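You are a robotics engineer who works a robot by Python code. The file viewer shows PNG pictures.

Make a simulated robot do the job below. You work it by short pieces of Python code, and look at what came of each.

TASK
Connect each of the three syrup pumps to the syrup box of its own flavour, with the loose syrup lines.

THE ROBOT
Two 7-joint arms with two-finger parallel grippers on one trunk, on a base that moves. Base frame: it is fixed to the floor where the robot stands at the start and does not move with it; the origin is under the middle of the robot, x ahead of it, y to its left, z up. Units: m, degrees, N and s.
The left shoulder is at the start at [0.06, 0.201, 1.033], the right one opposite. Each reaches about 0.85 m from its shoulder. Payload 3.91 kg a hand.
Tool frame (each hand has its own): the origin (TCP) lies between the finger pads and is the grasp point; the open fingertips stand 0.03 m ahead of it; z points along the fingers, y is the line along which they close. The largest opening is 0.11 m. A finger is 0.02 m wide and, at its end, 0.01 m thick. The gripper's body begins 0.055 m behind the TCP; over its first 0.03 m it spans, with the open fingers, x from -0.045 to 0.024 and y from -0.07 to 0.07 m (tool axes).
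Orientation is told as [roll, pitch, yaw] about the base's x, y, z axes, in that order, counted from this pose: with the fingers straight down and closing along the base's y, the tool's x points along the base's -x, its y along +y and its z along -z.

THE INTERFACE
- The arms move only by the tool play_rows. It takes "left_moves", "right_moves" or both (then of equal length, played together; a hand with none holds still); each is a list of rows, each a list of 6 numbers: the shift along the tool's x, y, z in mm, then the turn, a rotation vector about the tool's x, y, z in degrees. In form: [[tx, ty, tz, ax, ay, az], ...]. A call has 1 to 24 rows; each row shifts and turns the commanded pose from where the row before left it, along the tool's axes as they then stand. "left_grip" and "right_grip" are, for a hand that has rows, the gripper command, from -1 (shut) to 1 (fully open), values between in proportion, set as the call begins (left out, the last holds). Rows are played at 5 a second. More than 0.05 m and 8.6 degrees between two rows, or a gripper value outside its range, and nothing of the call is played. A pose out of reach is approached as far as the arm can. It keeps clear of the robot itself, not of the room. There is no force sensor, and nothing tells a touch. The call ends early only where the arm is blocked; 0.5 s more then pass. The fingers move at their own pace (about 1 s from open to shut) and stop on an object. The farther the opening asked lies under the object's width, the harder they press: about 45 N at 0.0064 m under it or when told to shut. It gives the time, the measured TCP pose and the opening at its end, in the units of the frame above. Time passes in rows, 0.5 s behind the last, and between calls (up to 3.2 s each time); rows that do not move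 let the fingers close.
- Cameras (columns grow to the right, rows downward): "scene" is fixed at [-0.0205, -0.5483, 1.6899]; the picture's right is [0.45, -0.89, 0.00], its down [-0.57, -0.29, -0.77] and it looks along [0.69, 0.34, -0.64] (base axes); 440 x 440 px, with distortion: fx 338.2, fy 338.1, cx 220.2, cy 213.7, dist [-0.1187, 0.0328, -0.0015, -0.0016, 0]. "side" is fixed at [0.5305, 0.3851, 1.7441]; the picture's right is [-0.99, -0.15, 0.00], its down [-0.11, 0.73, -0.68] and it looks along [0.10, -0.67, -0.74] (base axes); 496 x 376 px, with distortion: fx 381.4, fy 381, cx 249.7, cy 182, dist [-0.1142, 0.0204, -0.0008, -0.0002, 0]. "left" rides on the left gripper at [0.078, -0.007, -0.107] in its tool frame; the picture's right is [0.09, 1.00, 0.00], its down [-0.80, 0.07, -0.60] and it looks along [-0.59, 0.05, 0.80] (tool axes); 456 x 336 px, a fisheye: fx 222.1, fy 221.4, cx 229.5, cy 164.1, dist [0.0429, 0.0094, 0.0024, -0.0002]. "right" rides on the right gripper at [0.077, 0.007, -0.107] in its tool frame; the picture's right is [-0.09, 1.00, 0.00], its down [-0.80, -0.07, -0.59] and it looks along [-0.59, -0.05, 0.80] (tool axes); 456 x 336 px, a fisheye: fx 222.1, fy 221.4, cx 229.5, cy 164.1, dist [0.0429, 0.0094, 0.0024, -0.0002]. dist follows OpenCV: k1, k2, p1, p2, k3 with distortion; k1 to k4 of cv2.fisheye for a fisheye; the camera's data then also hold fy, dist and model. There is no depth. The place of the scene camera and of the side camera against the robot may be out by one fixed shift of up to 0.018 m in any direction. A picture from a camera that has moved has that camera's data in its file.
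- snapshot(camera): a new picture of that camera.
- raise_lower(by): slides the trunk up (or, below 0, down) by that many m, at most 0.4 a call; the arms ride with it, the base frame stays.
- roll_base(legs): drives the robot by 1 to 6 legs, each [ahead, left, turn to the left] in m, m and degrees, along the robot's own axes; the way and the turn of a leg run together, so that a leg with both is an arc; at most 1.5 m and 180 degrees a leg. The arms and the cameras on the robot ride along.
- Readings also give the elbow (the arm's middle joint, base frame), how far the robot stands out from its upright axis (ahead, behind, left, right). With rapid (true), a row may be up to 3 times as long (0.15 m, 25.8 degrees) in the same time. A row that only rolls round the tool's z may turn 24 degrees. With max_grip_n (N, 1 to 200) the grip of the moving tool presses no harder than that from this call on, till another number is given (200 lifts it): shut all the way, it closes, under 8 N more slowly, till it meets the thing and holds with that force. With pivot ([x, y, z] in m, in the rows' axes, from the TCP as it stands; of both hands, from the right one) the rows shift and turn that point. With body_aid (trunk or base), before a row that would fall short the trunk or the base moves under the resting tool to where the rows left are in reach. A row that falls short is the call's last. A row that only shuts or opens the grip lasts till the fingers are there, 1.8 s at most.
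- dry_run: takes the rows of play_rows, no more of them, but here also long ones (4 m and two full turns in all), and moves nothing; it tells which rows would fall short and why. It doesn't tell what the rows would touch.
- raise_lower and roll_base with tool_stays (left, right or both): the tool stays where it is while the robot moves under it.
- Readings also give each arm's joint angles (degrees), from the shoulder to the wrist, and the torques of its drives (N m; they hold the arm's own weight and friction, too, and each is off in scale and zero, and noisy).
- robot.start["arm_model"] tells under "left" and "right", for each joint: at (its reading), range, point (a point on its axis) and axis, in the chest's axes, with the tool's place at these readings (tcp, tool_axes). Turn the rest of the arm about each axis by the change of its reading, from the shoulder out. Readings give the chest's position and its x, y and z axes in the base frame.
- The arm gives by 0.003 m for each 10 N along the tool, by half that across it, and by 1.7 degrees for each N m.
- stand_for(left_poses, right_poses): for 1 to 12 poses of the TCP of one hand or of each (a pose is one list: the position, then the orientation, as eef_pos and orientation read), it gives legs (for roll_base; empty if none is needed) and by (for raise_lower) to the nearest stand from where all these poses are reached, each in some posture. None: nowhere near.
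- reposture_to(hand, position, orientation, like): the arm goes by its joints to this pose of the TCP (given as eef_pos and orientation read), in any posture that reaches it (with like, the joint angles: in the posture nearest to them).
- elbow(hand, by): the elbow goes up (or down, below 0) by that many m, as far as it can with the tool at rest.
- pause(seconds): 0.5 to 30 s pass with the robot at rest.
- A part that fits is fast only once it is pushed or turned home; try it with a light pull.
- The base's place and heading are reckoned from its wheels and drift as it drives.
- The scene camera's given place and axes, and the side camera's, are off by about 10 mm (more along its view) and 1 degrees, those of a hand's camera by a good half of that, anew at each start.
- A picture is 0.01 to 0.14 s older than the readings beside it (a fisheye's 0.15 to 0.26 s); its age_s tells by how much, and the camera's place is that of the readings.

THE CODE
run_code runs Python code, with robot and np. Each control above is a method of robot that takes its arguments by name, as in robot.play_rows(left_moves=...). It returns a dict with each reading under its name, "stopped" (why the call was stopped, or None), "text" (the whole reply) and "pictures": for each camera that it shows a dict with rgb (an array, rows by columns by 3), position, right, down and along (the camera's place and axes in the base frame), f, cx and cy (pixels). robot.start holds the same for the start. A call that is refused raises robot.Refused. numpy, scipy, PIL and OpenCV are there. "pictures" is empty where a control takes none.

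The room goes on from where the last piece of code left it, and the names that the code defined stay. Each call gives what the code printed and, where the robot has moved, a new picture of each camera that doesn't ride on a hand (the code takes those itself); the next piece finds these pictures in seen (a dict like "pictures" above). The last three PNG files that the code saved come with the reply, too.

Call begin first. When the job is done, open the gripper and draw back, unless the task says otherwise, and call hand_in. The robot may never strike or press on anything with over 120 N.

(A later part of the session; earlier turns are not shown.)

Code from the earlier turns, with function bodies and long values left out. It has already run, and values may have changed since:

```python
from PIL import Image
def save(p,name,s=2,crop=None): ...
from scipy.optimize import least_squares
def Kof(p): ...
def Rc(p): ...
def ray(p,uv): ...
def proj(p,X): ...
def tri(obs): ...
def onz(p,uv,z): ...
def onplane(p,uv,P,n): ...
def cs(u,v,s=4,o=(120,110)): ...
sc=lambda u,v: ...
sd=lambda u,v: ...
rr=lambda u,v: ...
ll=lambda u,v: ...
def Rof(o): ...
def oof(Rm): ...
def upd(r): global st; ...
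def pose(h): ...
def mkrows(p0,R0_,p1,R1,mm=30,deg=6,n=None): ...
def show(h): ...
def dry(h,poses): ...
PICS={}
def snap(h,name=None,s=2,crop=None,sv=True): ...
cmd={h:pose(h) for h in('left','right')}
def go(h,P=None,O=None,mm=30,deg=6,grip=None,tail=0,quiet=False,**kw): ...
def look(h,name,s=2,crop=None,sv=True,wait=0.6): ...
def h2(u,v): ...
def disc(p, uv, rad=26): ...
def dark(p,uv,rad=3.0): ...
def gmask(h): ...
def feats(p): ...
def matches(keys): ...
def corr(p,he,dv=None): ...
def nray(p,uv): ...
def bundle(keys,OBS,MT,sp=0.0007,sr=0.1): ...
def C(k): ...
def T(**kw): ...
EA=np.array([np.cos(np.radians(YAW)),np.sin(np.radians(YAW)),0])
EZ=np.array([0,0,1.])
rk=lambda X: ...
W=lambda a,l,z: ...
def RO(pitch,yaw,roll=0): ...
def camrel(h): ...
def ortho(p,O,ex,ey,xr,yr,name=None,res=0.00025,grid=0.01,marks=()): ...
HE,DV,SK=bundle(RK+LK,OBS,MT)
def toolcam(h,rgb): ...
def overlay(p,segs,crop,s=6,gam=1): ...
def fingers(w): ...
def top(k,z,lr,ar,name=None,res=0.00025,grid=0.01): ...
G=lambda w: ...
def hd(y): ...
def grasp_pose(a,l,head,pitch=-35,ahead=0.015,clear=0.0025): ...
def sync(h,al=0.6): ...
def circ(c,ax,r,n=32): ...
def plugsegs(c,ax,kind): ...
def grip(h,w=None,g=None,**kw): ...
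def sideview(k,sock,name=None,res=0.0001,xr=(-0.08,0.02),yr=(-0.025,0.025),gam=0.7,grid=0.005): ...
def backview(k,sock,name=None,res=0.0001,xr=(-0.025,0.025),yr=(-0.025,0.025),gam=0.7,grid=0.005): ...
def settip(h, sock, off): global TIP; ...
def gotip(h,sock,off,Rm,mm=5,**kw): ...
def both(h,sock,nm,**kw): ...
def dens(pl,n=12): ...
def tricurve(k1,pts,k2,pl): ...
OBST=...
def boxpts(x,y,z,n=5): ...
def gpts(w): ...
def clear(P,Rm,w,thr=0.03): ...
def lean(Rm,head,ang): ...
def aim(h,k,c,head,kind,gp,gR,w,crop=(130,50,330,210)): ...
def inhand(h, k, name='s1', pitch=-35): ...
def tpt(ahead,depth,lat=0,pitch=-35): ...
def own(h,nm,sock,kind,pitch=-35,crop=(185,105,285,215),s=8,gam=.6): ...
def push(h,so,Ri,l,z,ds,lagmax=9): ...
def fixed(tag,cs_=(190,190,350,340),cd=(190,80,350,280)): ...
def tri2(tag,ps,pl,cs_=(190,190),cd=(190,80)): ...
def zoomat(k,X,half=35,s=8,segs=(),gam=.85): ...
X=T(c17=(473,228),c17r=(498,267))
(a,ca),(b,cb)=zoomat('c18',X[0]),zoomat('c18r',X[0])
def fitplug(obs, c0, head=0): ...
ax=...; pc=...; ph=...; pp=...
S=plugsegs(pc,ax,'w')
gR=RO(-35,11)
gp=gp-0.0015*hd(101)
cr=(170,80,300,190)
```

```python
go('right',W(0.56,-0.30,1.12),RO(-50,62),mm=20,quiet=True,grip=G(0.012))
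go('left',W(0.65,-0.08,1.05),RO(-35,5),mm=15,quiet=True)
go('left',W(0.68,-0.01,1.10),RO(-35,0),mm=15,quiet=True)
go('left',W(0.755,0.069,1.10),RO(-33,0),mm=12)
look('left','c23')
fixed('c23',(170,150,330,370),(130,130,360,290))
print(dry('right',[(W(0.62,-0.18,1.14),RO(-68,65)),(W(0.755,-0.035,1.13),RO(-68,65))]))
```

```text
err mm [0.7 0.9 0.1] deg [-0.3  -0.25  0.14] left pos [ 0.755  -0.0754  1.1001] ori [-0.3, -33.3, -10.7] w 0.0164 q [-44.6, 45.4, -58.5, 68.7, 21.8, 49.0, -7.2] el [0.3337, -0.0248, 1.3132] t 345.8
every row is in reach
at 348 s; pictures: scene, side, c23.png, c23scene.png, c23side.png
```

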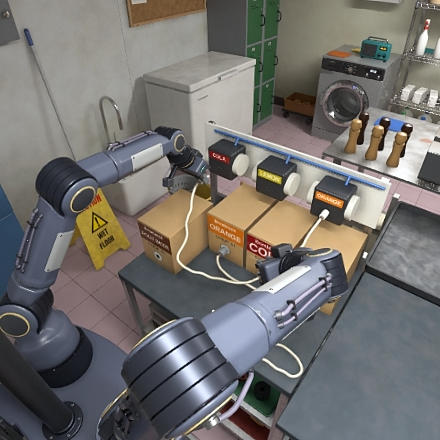

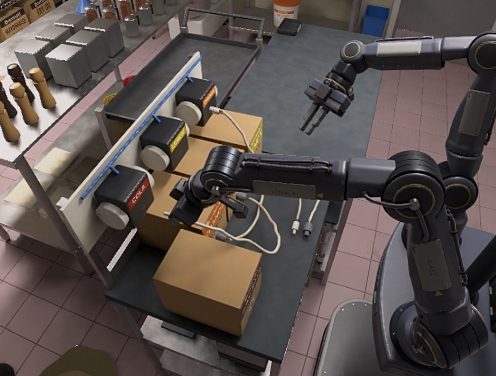

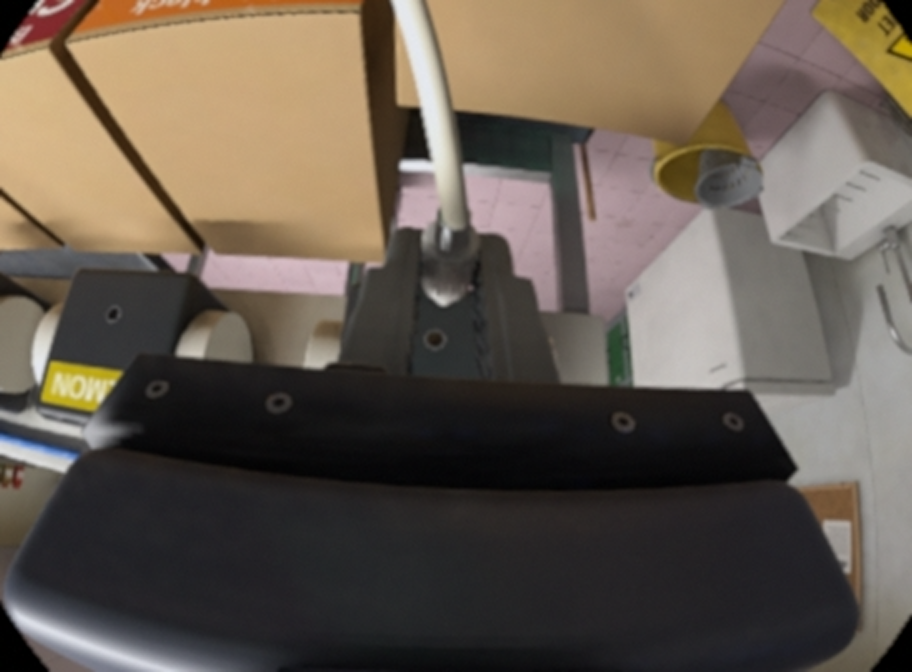

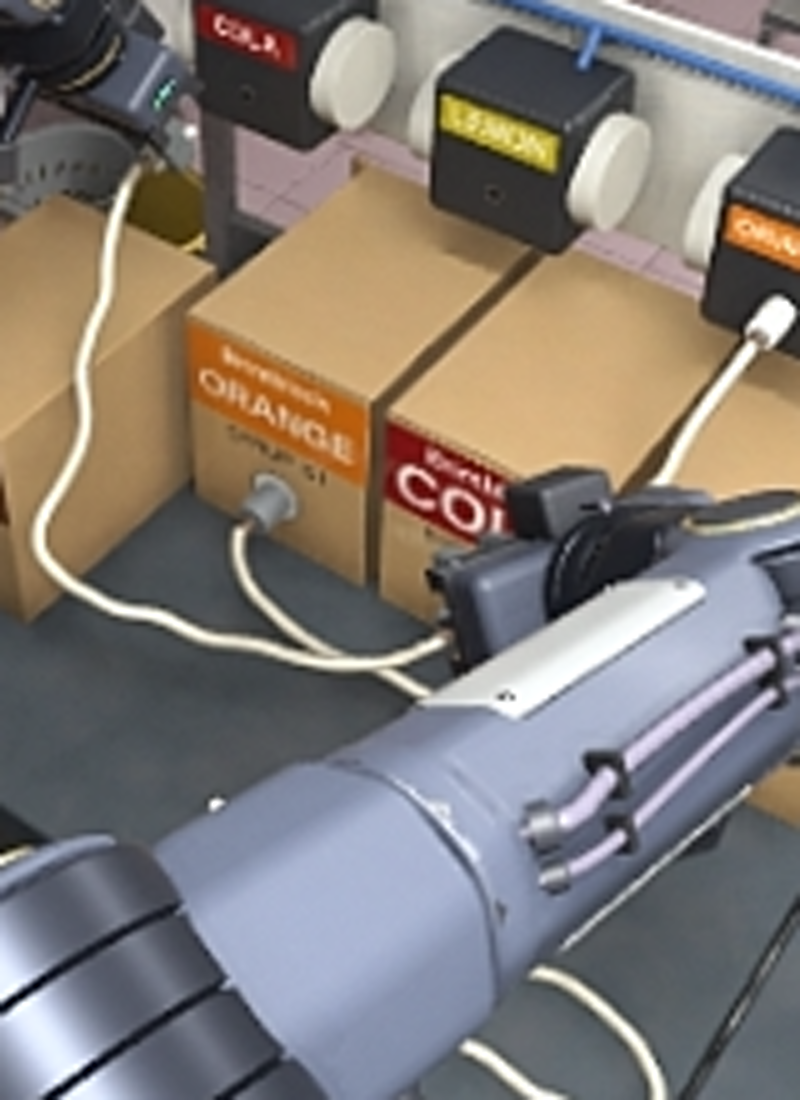

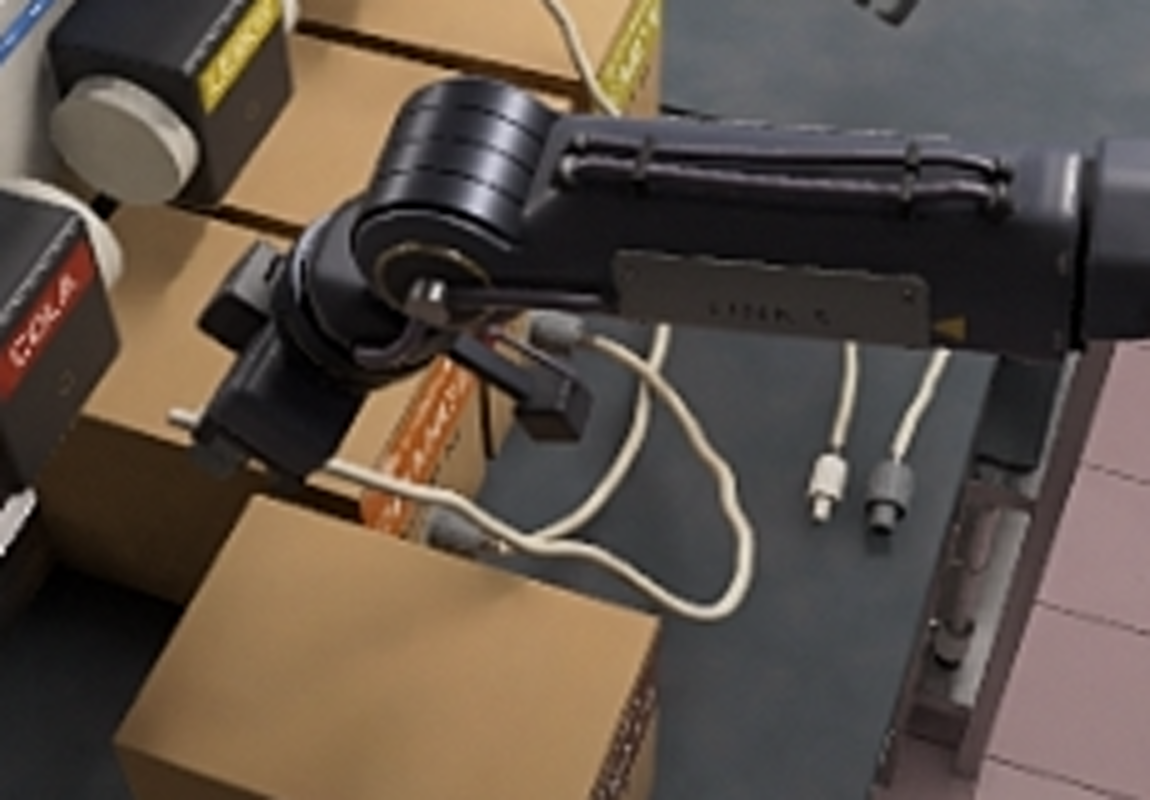

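```python
so=SK['pCola'];TIP=tpt(0.046,0.016);Ri=RO(-33,0)
sync('left',0.4)
gotip('left',so,[-16,0,0],Ri,mm=8)
go('right',W(0.62,-0.19,1.15),RO(-68,65),mm=20,quiet=True)
go('right',W(0.765,-0.04,1.13),RO(-68,65),mm=15)
both('left',so,'c24');save(PICS['c24o'],'z')
```

```text
tip cmd [-16, 0, 0] meas [-15.    0.5  -1.7] rot [ 0.25  0.1  -0.14] w 0.0164 tq [-8.43, -11.67, -2.15, -6.83, 0.05, -0.77, -0.08]
err mm [-1.   2.9  2.4] deg [ 0.43 -0.09  0.06] right pos [ 0.7423 -0.1823  1.1324] ori [0.5, -68.4, 53.6] w 0.0121 q [-16.7, 45.5, -4.8, 63.0, 56.0, 46.1, -87.6] el [0.3254, -0.3673, 1.2815] t 356.3
at 357 s; pictures: scene, side, c24.png, z.png
```

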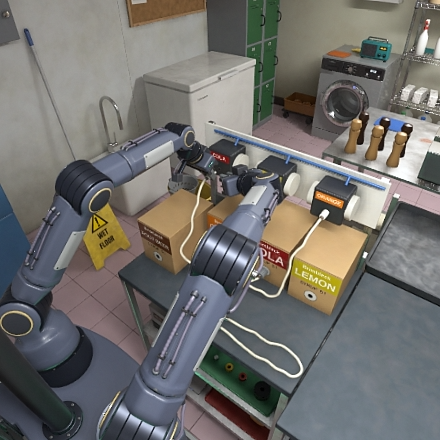

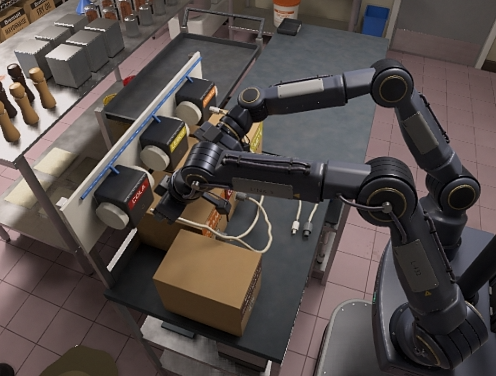

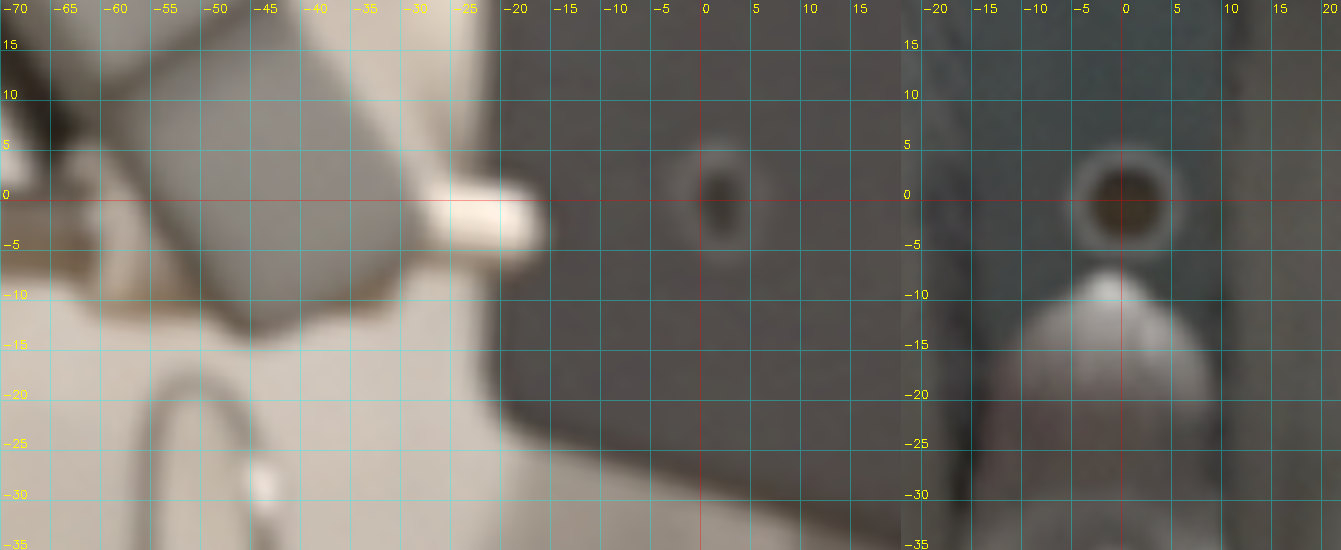

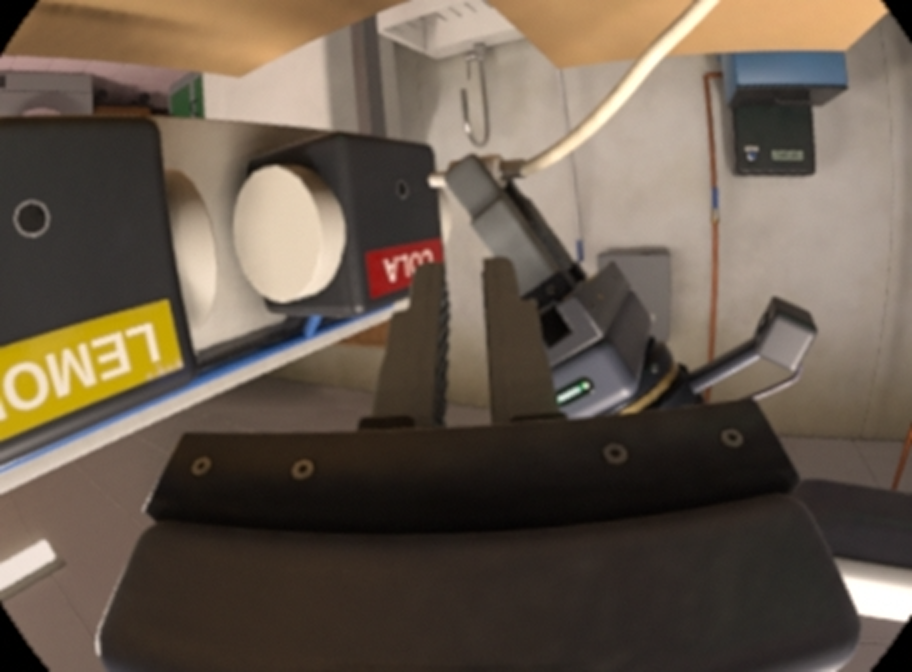

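```python
settip('left',so,[-19.5,1.2,-1.8])
Ri=RO(-32.3,0)
gotip('left',so,[-3,0,0],Ri,mm=4)
both('left',so,'c25')
```

```text
TIP tool [-24.5881   1.2     39.0943]
tip cmd [-3, 0, 0] meas [-4.1  0.8 -1. ] rot [ 0.25  0.1  -0.14] w 0.0164 tq [-7.84, -11.92, -2.5, -6.93, -0.12, -0.67, 0.0]
at 361 s; pictures: scene, side, c25.png
```

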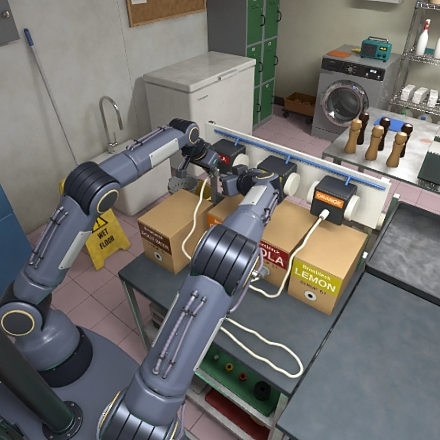

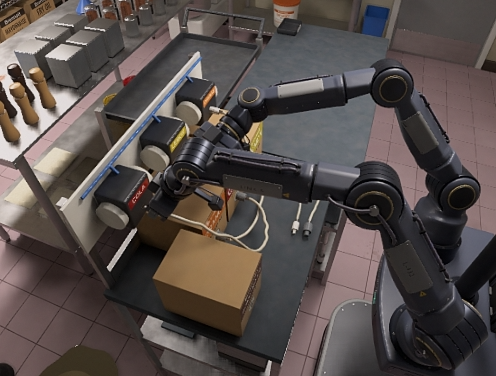

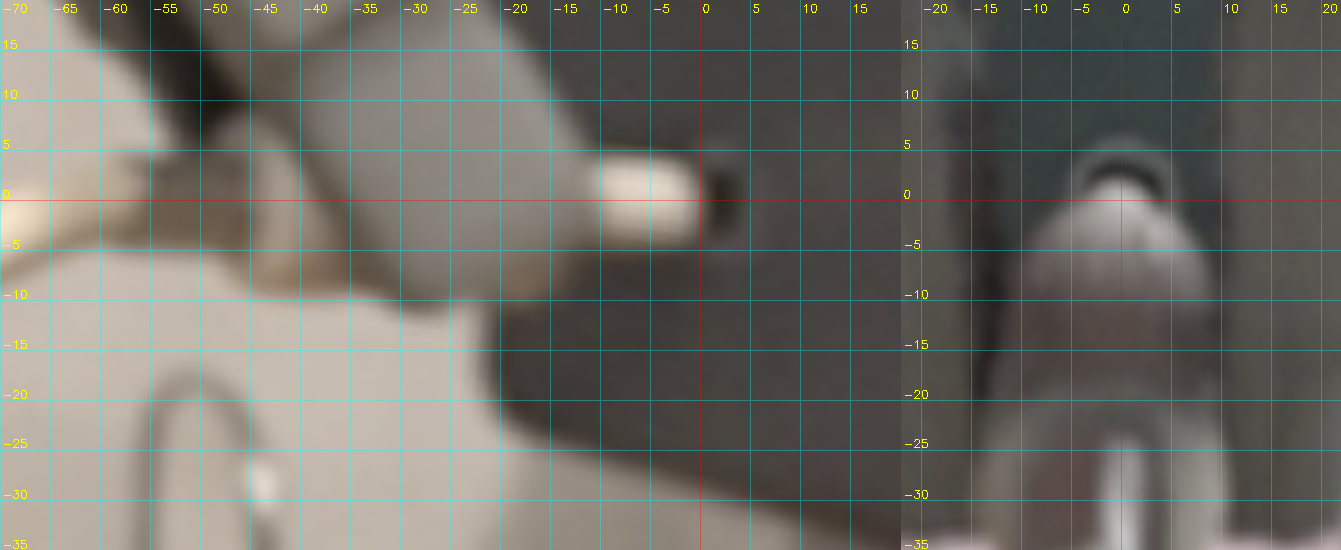

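```python
push('left',so,Ri,-0.2,0,(2,6,9,12,15,18,21),lagmax=7.5)
both('left',so,'c26')
```

```text
tip cmd [2, -0.2, 0] meas [ 2.7  1.5 -0.8] rot [ 0.25  0.3  -0.04] w 0.0164 tq [-8.2, -12.08, -1.94, -7.69, 0.03, -1.08, -0.02]
tip cmd [6, -0.2, 0] meas [4.8 0.5 0.3] rot [ 0.25  0.3  -0.04] w 0.0164 tq [-8.39, -12.07, -1.9, -7.62, 0.16, -1.18, -0.03]
tip cmd [9, -0.2, 0] meas [ 6.4  1.3 -0.2] rot [ 0.25  0.3  -0.04] w 0.0164 tq [-7.23, -11.94, -2.03, -7.18, 0.03, -1.53, -0.06]
tip cmd [12, -0.2, 0] meas [9.9 0.4 0.4] rot [ 0.17  0.5  -0.19] w 0.0164 tq [-7.12, -12.39, -2.39, -7.92, -0.04, -1.59, 0.02]
tip cmd [15, -0.2, 0] meas [11.8  1.4 -0.8] rot [ 0.17  0.6  -0.19] w 0.0164 tq [-5.47, -11.9, -2.67, -8.19, -0.29, -2.32, 0.02]
tip cmd [18, -0.2, 0] meas [14.3 -0.2 -0.1] rot [ 0.17  0.7  -0.19] w 0.0164 tq [-6.55, -13.27, -2.21, -8.05, 0.13, -2.64, -0.08]
tip cmd [21, -0.2, 0] meas [17.3  0.5 -0.2] rot [ 0.   0.9 -0.2] w 0.0164 tq [-7.14, -12.56, -2.33, -9.38, 0.1, -3.06, 0.01]
at 371 s; pictures: scene, side, c26.png
```

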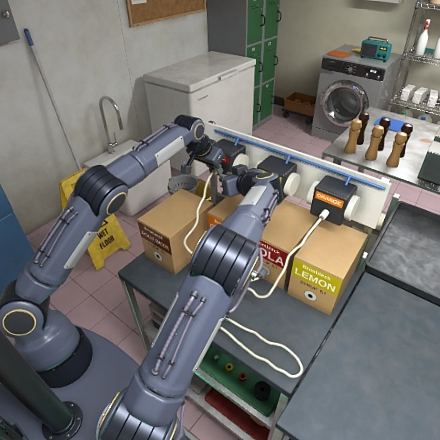

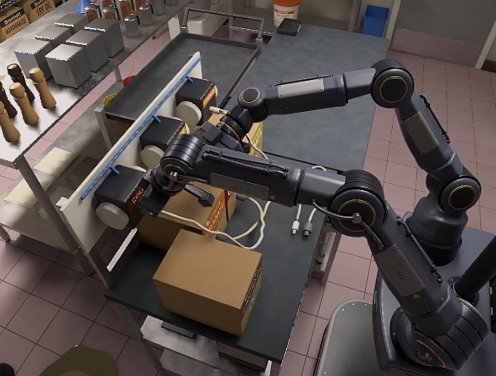

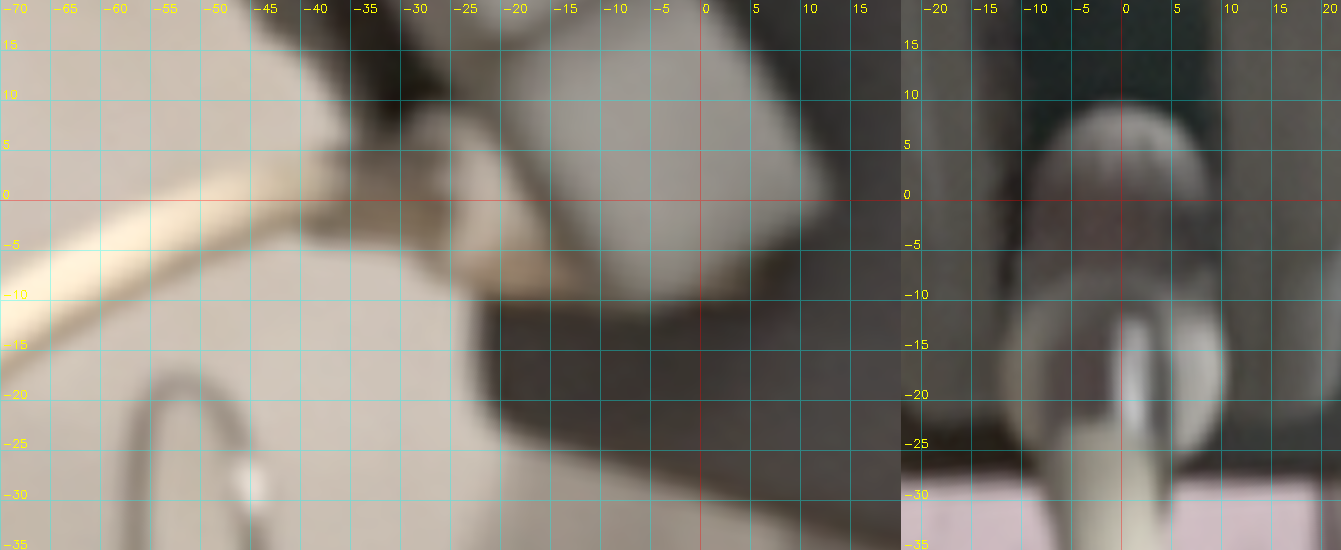

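```python
gotip('left',so,[23,-0.2,0],Ri,mm=1.5)
gotip('left',so,[17,-0.2,0],Ri,mm=2)
gotip('left',so,[12,-0.2,0],Ri,mm=1.5,tail=2)
both('left',so,'c27')
gotip('left',so,[21,-0.2,0],Ri,mm=2)
gotip('left',so,[16.5,-0.2,0],Ri,mm=2)
grip('left',0.04)
c,Rm=cmd['left']
go('left',c-0.03*Rm[:,2],mm=10,quiet=True)
go('left',c-0.04*Rm[:,2]+[0,0,0.02]-0.02*EA,mm=10)
both('left',so,'c28')
```

```text
tip cmd [23, -0.2, 0] meas [17.3  0.6 -0.3] rot [ 0.   1.2 -0. ] w 0.0164 tq [-7.23, -12.79, -2.21, -10.7, 0.4, -4.27, -0.03]
tip cmd [17, -0.2, 0] meas [17.3  0.7 -0.1] rot [0.17 0.5  0.01] w 0.0164 tq [-9.76, -13.35, -2.21, -7.94, 0.11, -1.56, -0.04]
tip cmd [12, -0.2, 0] meas [15.3  0.6 -0.5] rot [ 0.17 -0.3  -0.09] w 0.0164 tq [-9.62, -13.25, -1.94, -5.54, -0.2, 1.11, -0.04]
tip cmd [21, -0.2, 0] meas [16.3  0.6 -1.1] rot [-0.08  0.7  -0.15] w 0.0164 tq [-6.53, -12.29, -2.22, -8.48, -0.03, -2.79, -0.07]
tip cmd [16.5, -0.2, 0] meas [16.3  0.7 -1.2] rot [ 0.08  0.2  -0.05] w 0.0164 tq [-9.99, -12.79, -1.67, -6.38, 0.14, -0.35, -0.06]
left pos [ 0.8239 -0.0897  1.0996] ori [0.1, -32.1, -11.1] w 0.0404 q [-30.6, 55.9, -53.1, 43.3, 23.6, 60.4, -4.2] el [0.4052, -0.0287, 1.2609] t 378.1
err mm [-1.7  0.3  0.4] deg [0.2  0.16 0.01] left pos [ 0.7826 -0.0832  1.1533] ori [0.2, -32.1, -11.1] w 0.0404 q [-38.0, 48.9, -57.3, 49.0, 21.8, 63.8, -4.4] el [0.3631, -0.0237, 1.2935] t 380.5
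at 381 s; pictures: scene, side, c27.png, c28.png
```

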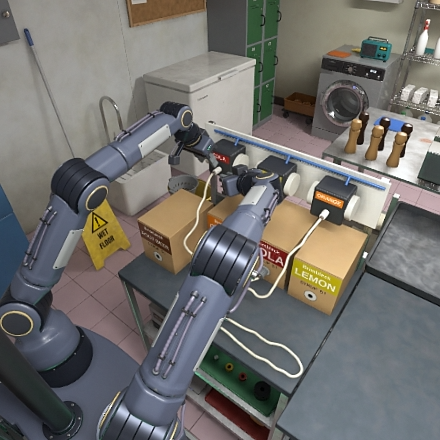

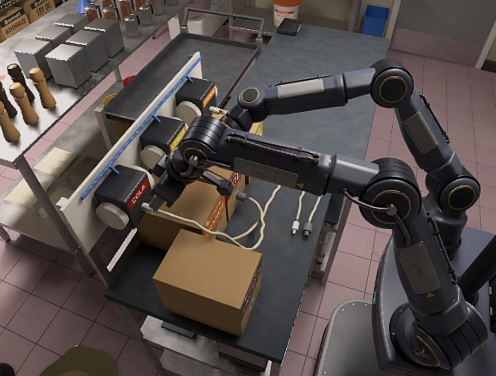

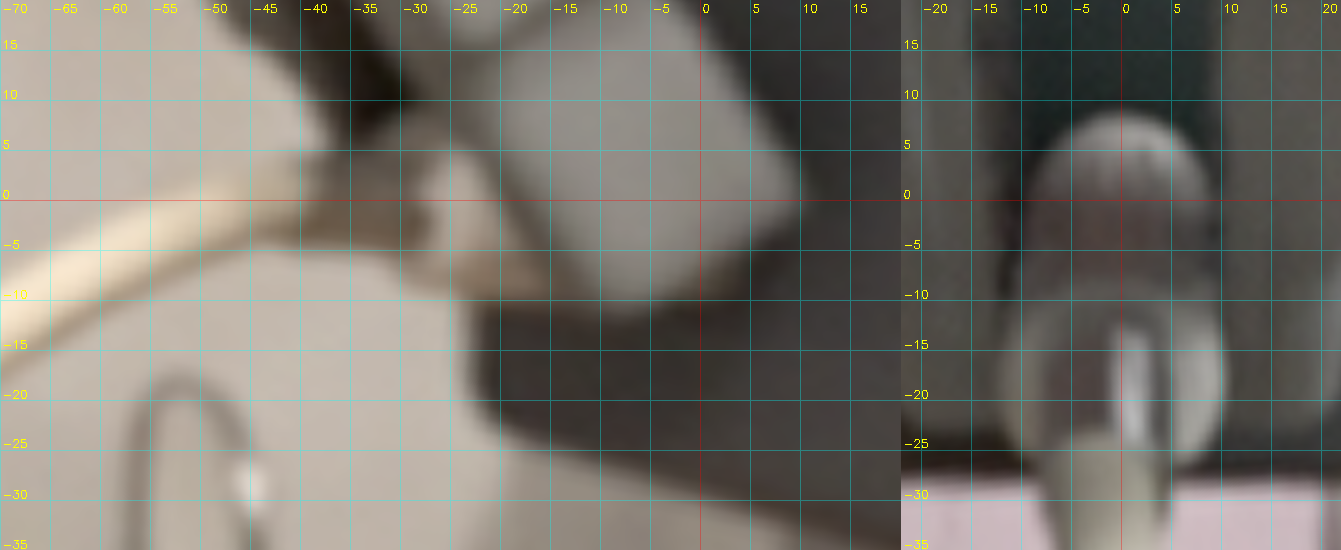

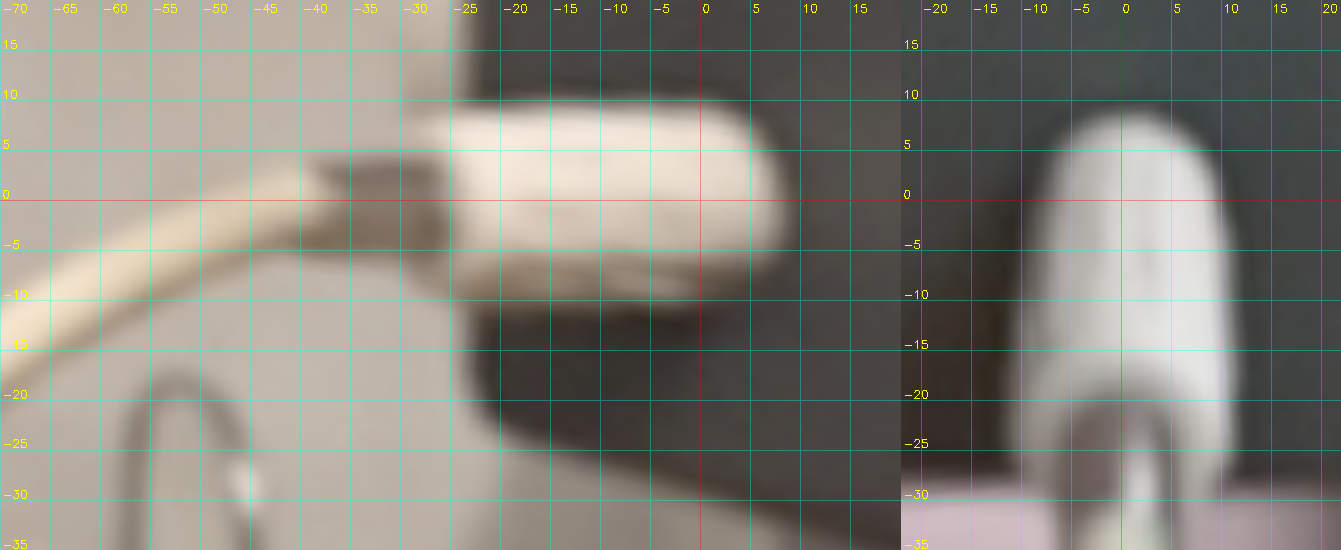

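```python
go('right',W(0.62,-0.19,1.16),RO(-60,65),mm=20,quiet=True)
go('left',W(0.62,0.12,1.20),RO(-30,-20),mm=25,quiet=True)
go('left',W(0.48,0.16,1.18),RO(-35,-55),mm=25,grip=1)
go('right',W(0.50,-0.22,1.10),RO(-20,85),mm=20,quiet=True,grip=G(0.09))
go('right',W(0.50,-0.19,0.96),RO(-8,90),mm=20)
look('right','b1')
top('b1',0.8335,(-0.28,-0.1),(0.45,0.59),'t1',res=0.0002,grid=0.01);
```

```text
err mm [ 1.4  2.6 -0.6] deg [-0.16  0.11  0.09] left pos [0.5031 0.0681 1.1794] ori [-0.2, -35.1, -65.8] w 0.1094 q [-70.3, -23.2, -51.6, 98.3, -15.5, 74.8, -39.3] el [0.1845, 0.3134, 1.2823] t 388.1
err mm [-1.   1.7  0.4] deg [0.12 0.08 0.21] right pos [ 0.4536 -0.2802  0.9604] ori [0.1, -8.1, 79.2] w 0.0898 q [-29.1, 22.7, -13.8, 110.8, -8.0, 50.8, -69.1] el [0.2051, -0.3776, 1.3478] t 392.8
at 393 s; pictures: scene, side, b1.png, t1.png
```

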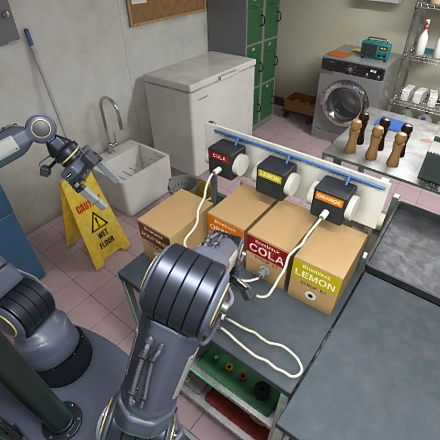

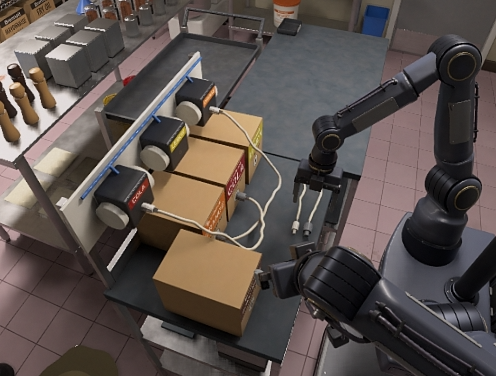

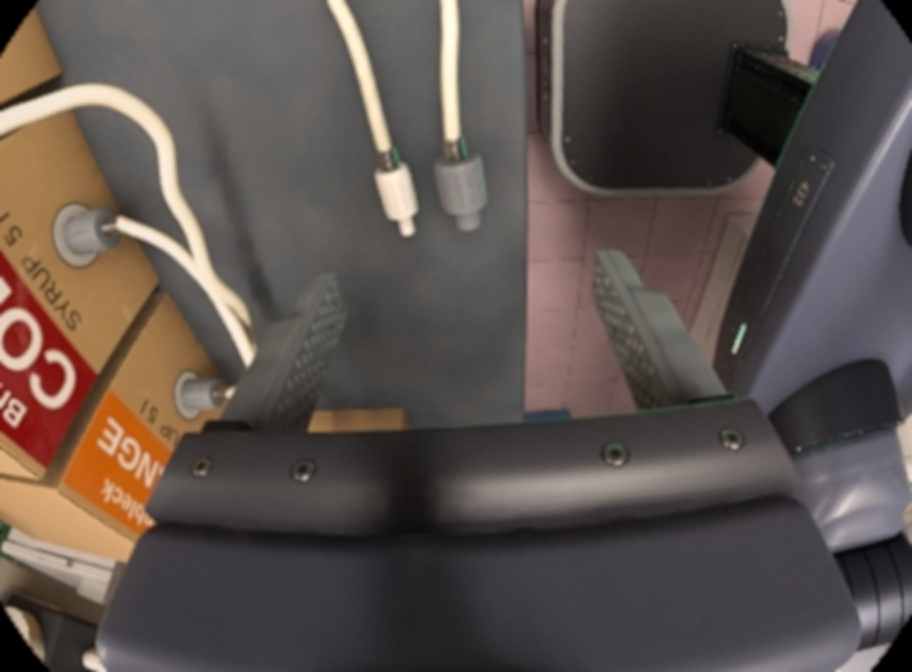

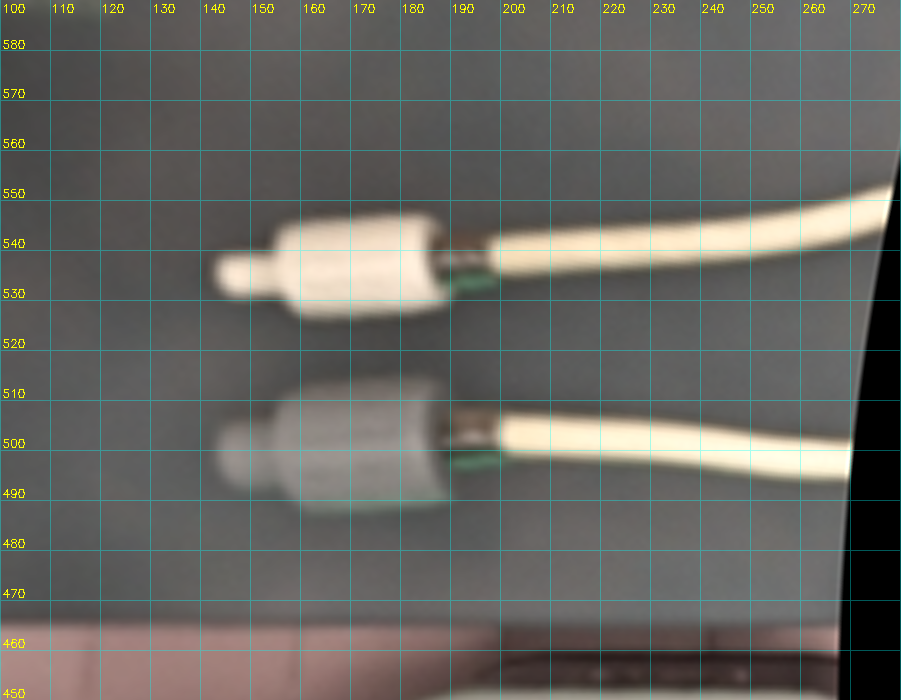

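```python
pc=W(0.501,-0.1755,0.8335)
gp,gR=grasp_pose(0.4995,-0.1755,94,ahead=0.017,clear=0.003)
print(clear(gp,gR,0.033))
go('right',gp+[0,0,0.07],gR,mm=15,grip=G(0.033));sync('right',0.6)
go('right',gp+[0,0,0.025],gR,mm=10)
look('right','b2',sv=False)
aim('right','b2',pc,95,'g',gp,gR,0.033)
```

```text
[('finger', 'table', 3.0)]
err mm [0.  3.  1.8] deg [ 0.18 -0.19 -0.12] right pos [ 0.4548 -0.2815  0.9266] ori [-0.2, -35.2, 83.0] w 0.0336 q [0.0, 25.7, -0.1, 114.5, 22.0, 44.3, -110.4] el [0.2261, -0.4394, 1.3203] t 394.8
err mm [-1.9  2.2  0.1] deg [0.21 0.06 0.36] right pos [ 0.4529 -0.2823  0.8799] ori [0.1, -35.2, 83.3] w 0.0336 q [3.9, 32.3, 1.3, 115.3, 23.5, 38.2, -116.2] el [0.2614, -0.4513, 1.2961] t 396.1
at 397 s; pictures: scene, side, z.png
```

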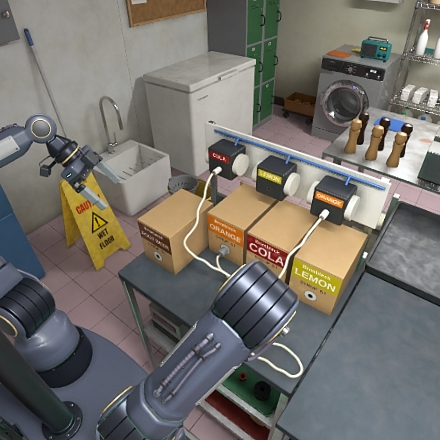

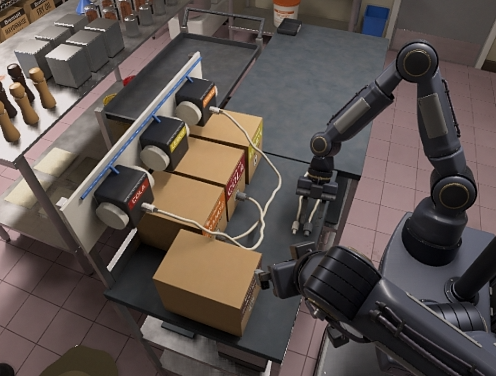

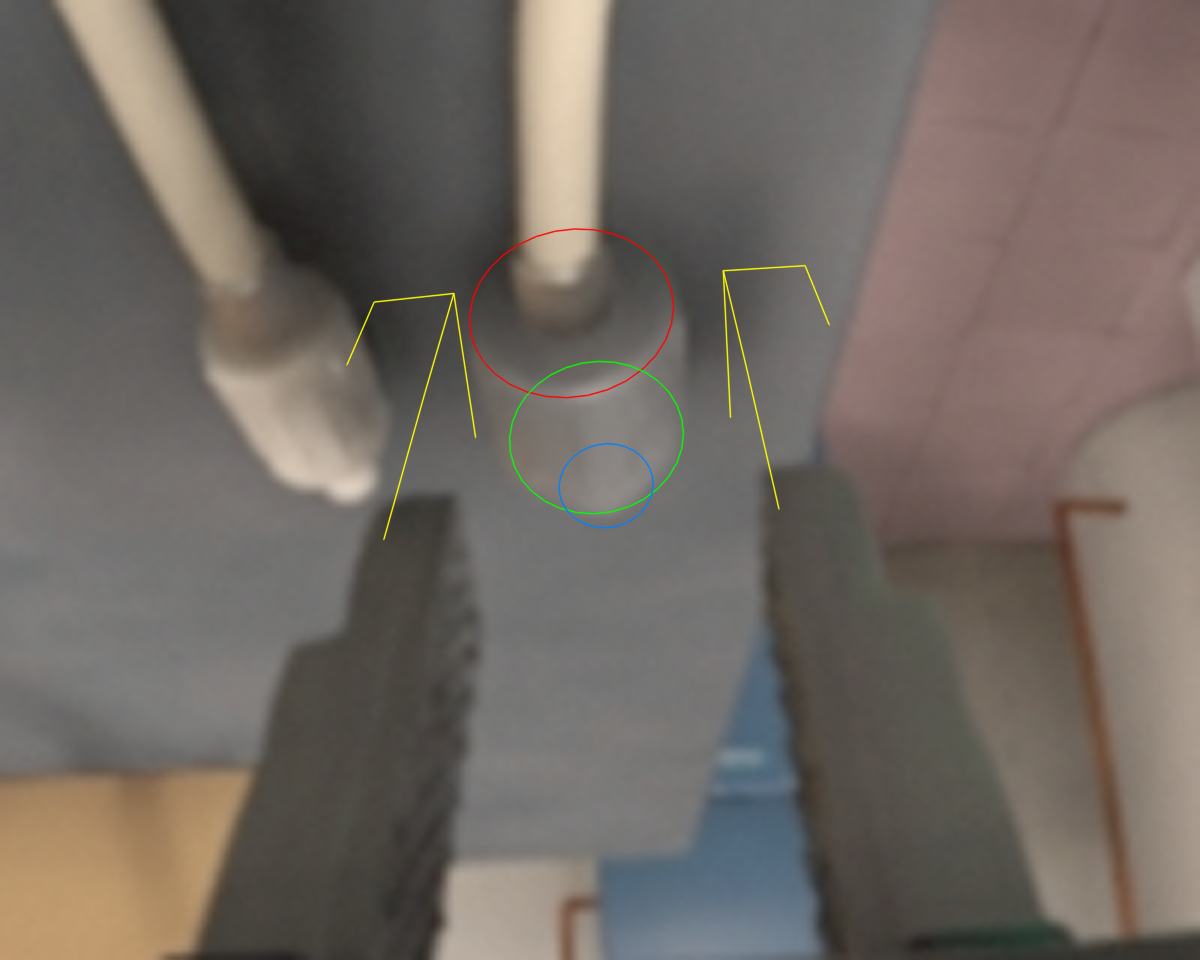

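```python
sync('right',0.7)
gp=gp+0.0007*EA
go('right',gp+[0,0,0.015],gR,mm=5)
go('right',gp,gR,mm=4)
look('right','b3',sv=False)
grip('right',g=-1)
look('right','b4',sv=False)
go('right',gp+[0,0,0.035],gR,mm=8)
look('right','b5',sv=False)
cr=(160,80,300,190)
Image.fromarray(np.hstack([overlay(C(k),[],cr,3,.75) for k in('b3','b4','b5')])).save('z.png')
ims=[overlay(toolcam('right',PICS['b5']['rgb']),plugsegs(tpt(.017,d),tpt(1,0),'g'),(205,105,265,175),9,.6) for d in(.0205,.022)]
Image.fromarray(np.hstack(ims)).save('z2.png')
```

```text
err mm [ 1.1  0.3 -1.4] deg [ 0.21  0.06 -0.14] right pos [ 0.4566 -0.2843  0.8684] ori [0.1, -35.2, 82.8] w 0.0336 q [3.6, 34.1, 0.0, 114.9, 25.2, 37.2, -118.4] el [0.2699, -0.4519, 1.2912] t 397.6
err mm [ 0.9 -1.9  0.3] deg [ 0.2  -0.02 -0.2 ] right pos [ 0.4564 -0.2865  0.8551] ori [0.0, -35.2, 82.8] w 0.0336 q [5.2, 36.1, 0.6, 115.0, 25.7, 35.3, -120.3] el [0.2743, -0.4556, 1.2831] t 398.8
right pos [ 0.4564 -0.2867  0.8547] ori [0.1, -35.2, 82.8] w 0.0232 q [5.2, 36.2, 0.6, 114.9, 25.6, 35.4, -120.3] el [0.2782, -0.4569, 1.281] t 400.1
err mm [-0.5 -1.1  0.5] deg [ 0.21  0.06 -0.14] right pos [ 0.455  -0.2857  0.8903] ori [0.1, -35.2, 82.8] w 0.0232 q [2.6, 30.8, -0.2, 114.9, 23.8, 40.0, -115.6] el [0.253, -0.4465, 1.3014] t 402.2
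at 403 s; pictures: scene, side, z.png, z2.png
```

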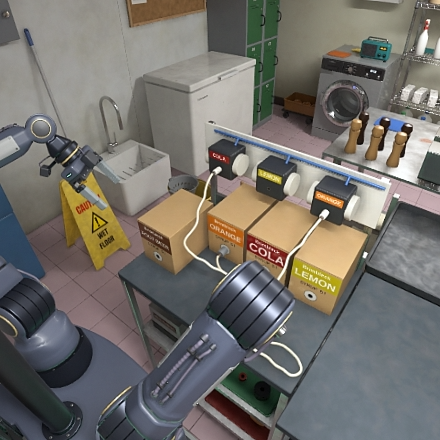

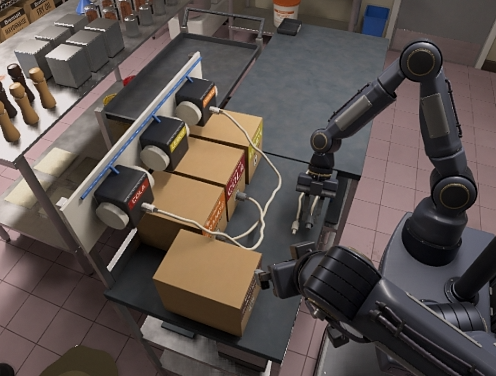

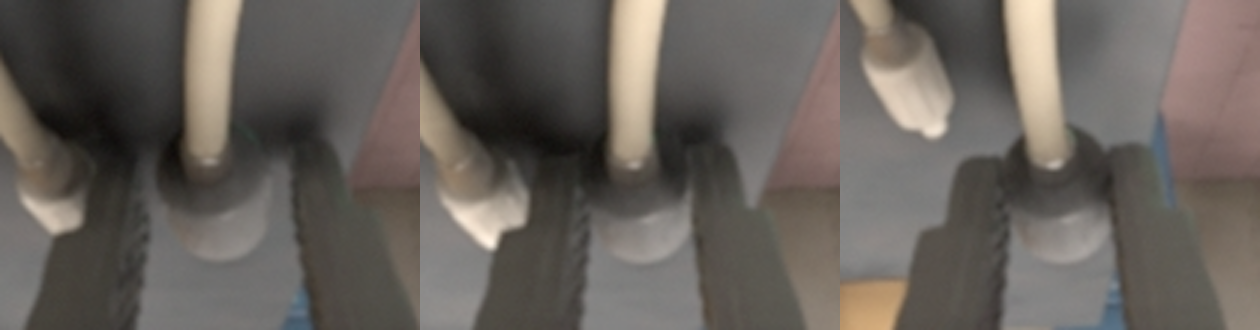

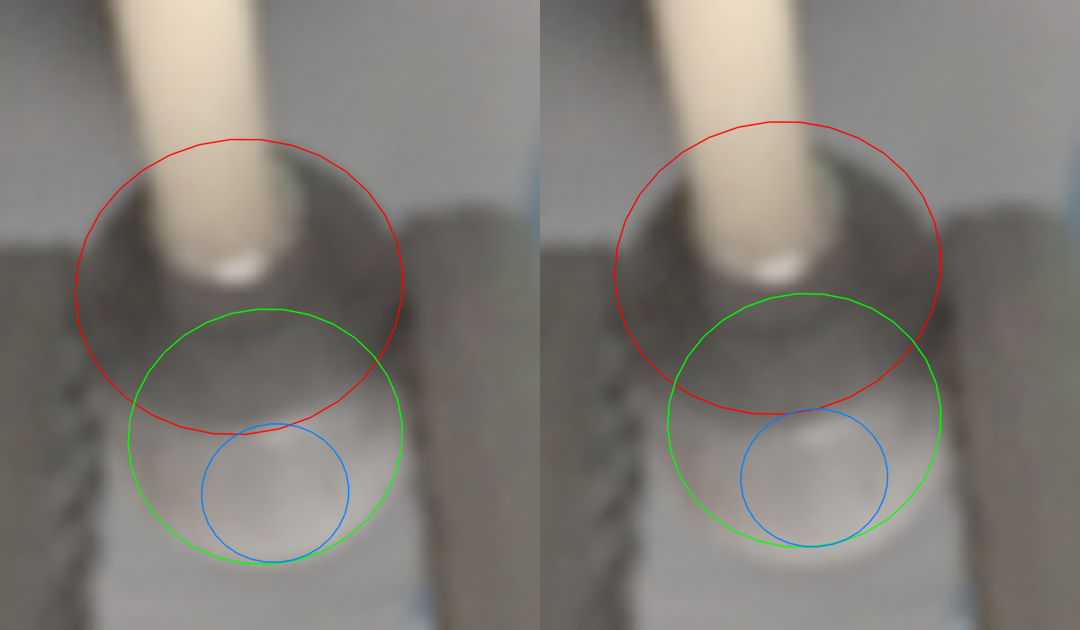

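```python
TIP=tpt(0.048,0.0207)
go('right',W(0.535,-0.26,0.90),RO(-35,62),mm=10,deg=4,quiet=True)
go('right',W(0.565,-0.33,0.90),RO(-35,32),mm=10,deg=4)
look('right','b6')
fixed('b6',(200,250,360,410),(220,110,380,270))
```

```text
err mm [ 1.5 -1.  -2.1] deg [0.05 0.34 0.21] right pos [ 0.4932 -0.4327  0.8979] ori [0.2, -34.7, 21.1] w 0.0232 q [11.2, 22.0, -6.1, 119.6, 44.4, 14.9, -94.8] el [0.2, -0.4605, 1.3212] t 406.7
at 407 s; pictures: scene, side, b6.png, b6scene.png, b6side.png
```

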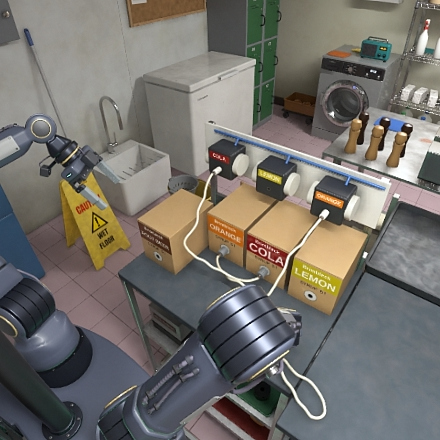

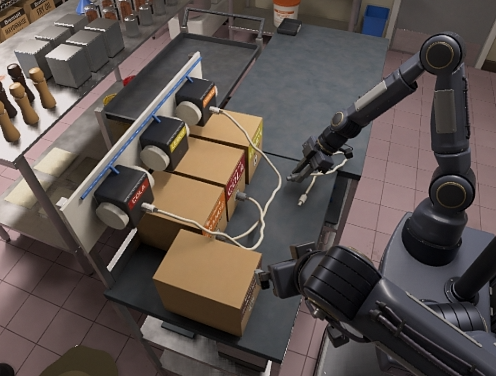

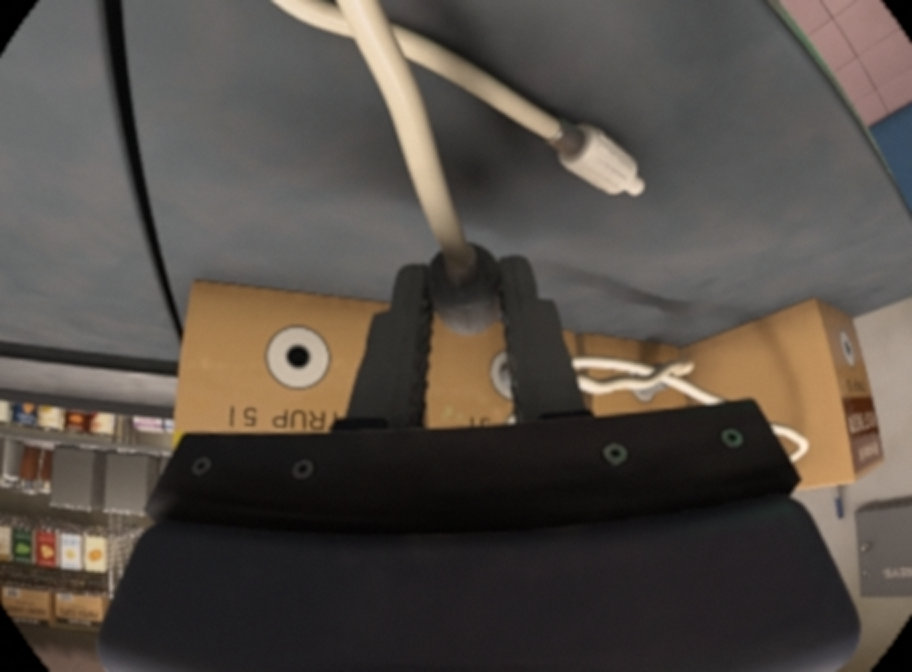

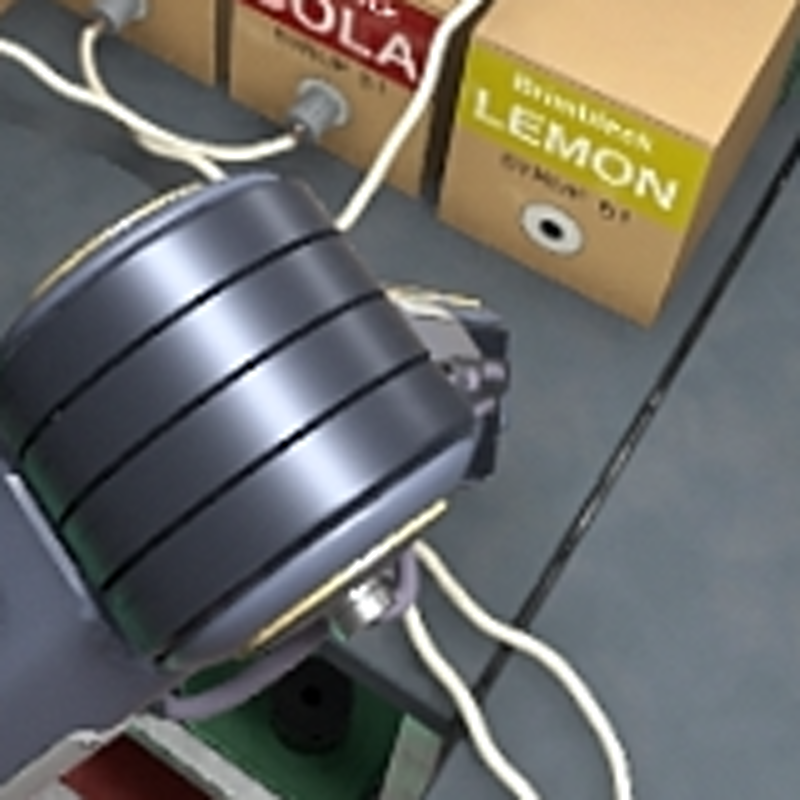

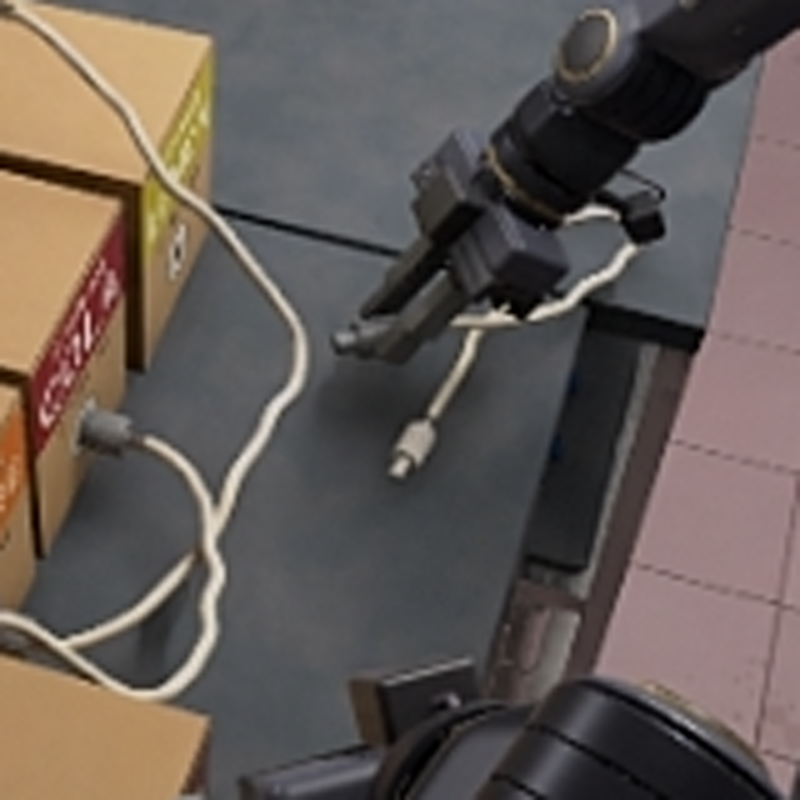

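```python
so=SK['bLemon'];Ri=RO(-35,1)
go('right',W(0.61,-0.36,0.89),RO(-35,12),mm=8,deg=4,quiet=True);sync('right',0.4)
gotip('right',so,[-30,0,0],Ri,mm=6,deg=3)
own('right','b7',so,'g',gam=.7); save(PICS['b7'],'z')
```

```text
tip cmd [-30, 0, 0] meas [-29.5   0.5  -0.4] rot [0.08 0.3  0.06] w 0.0232 tq [-3.07, -11.31, 0.35, -3.76, 0.04, -0.26, 0.01]
gap 29.917399061060404
at 412 s; pictures: scene, side, b7.png, z.png
```

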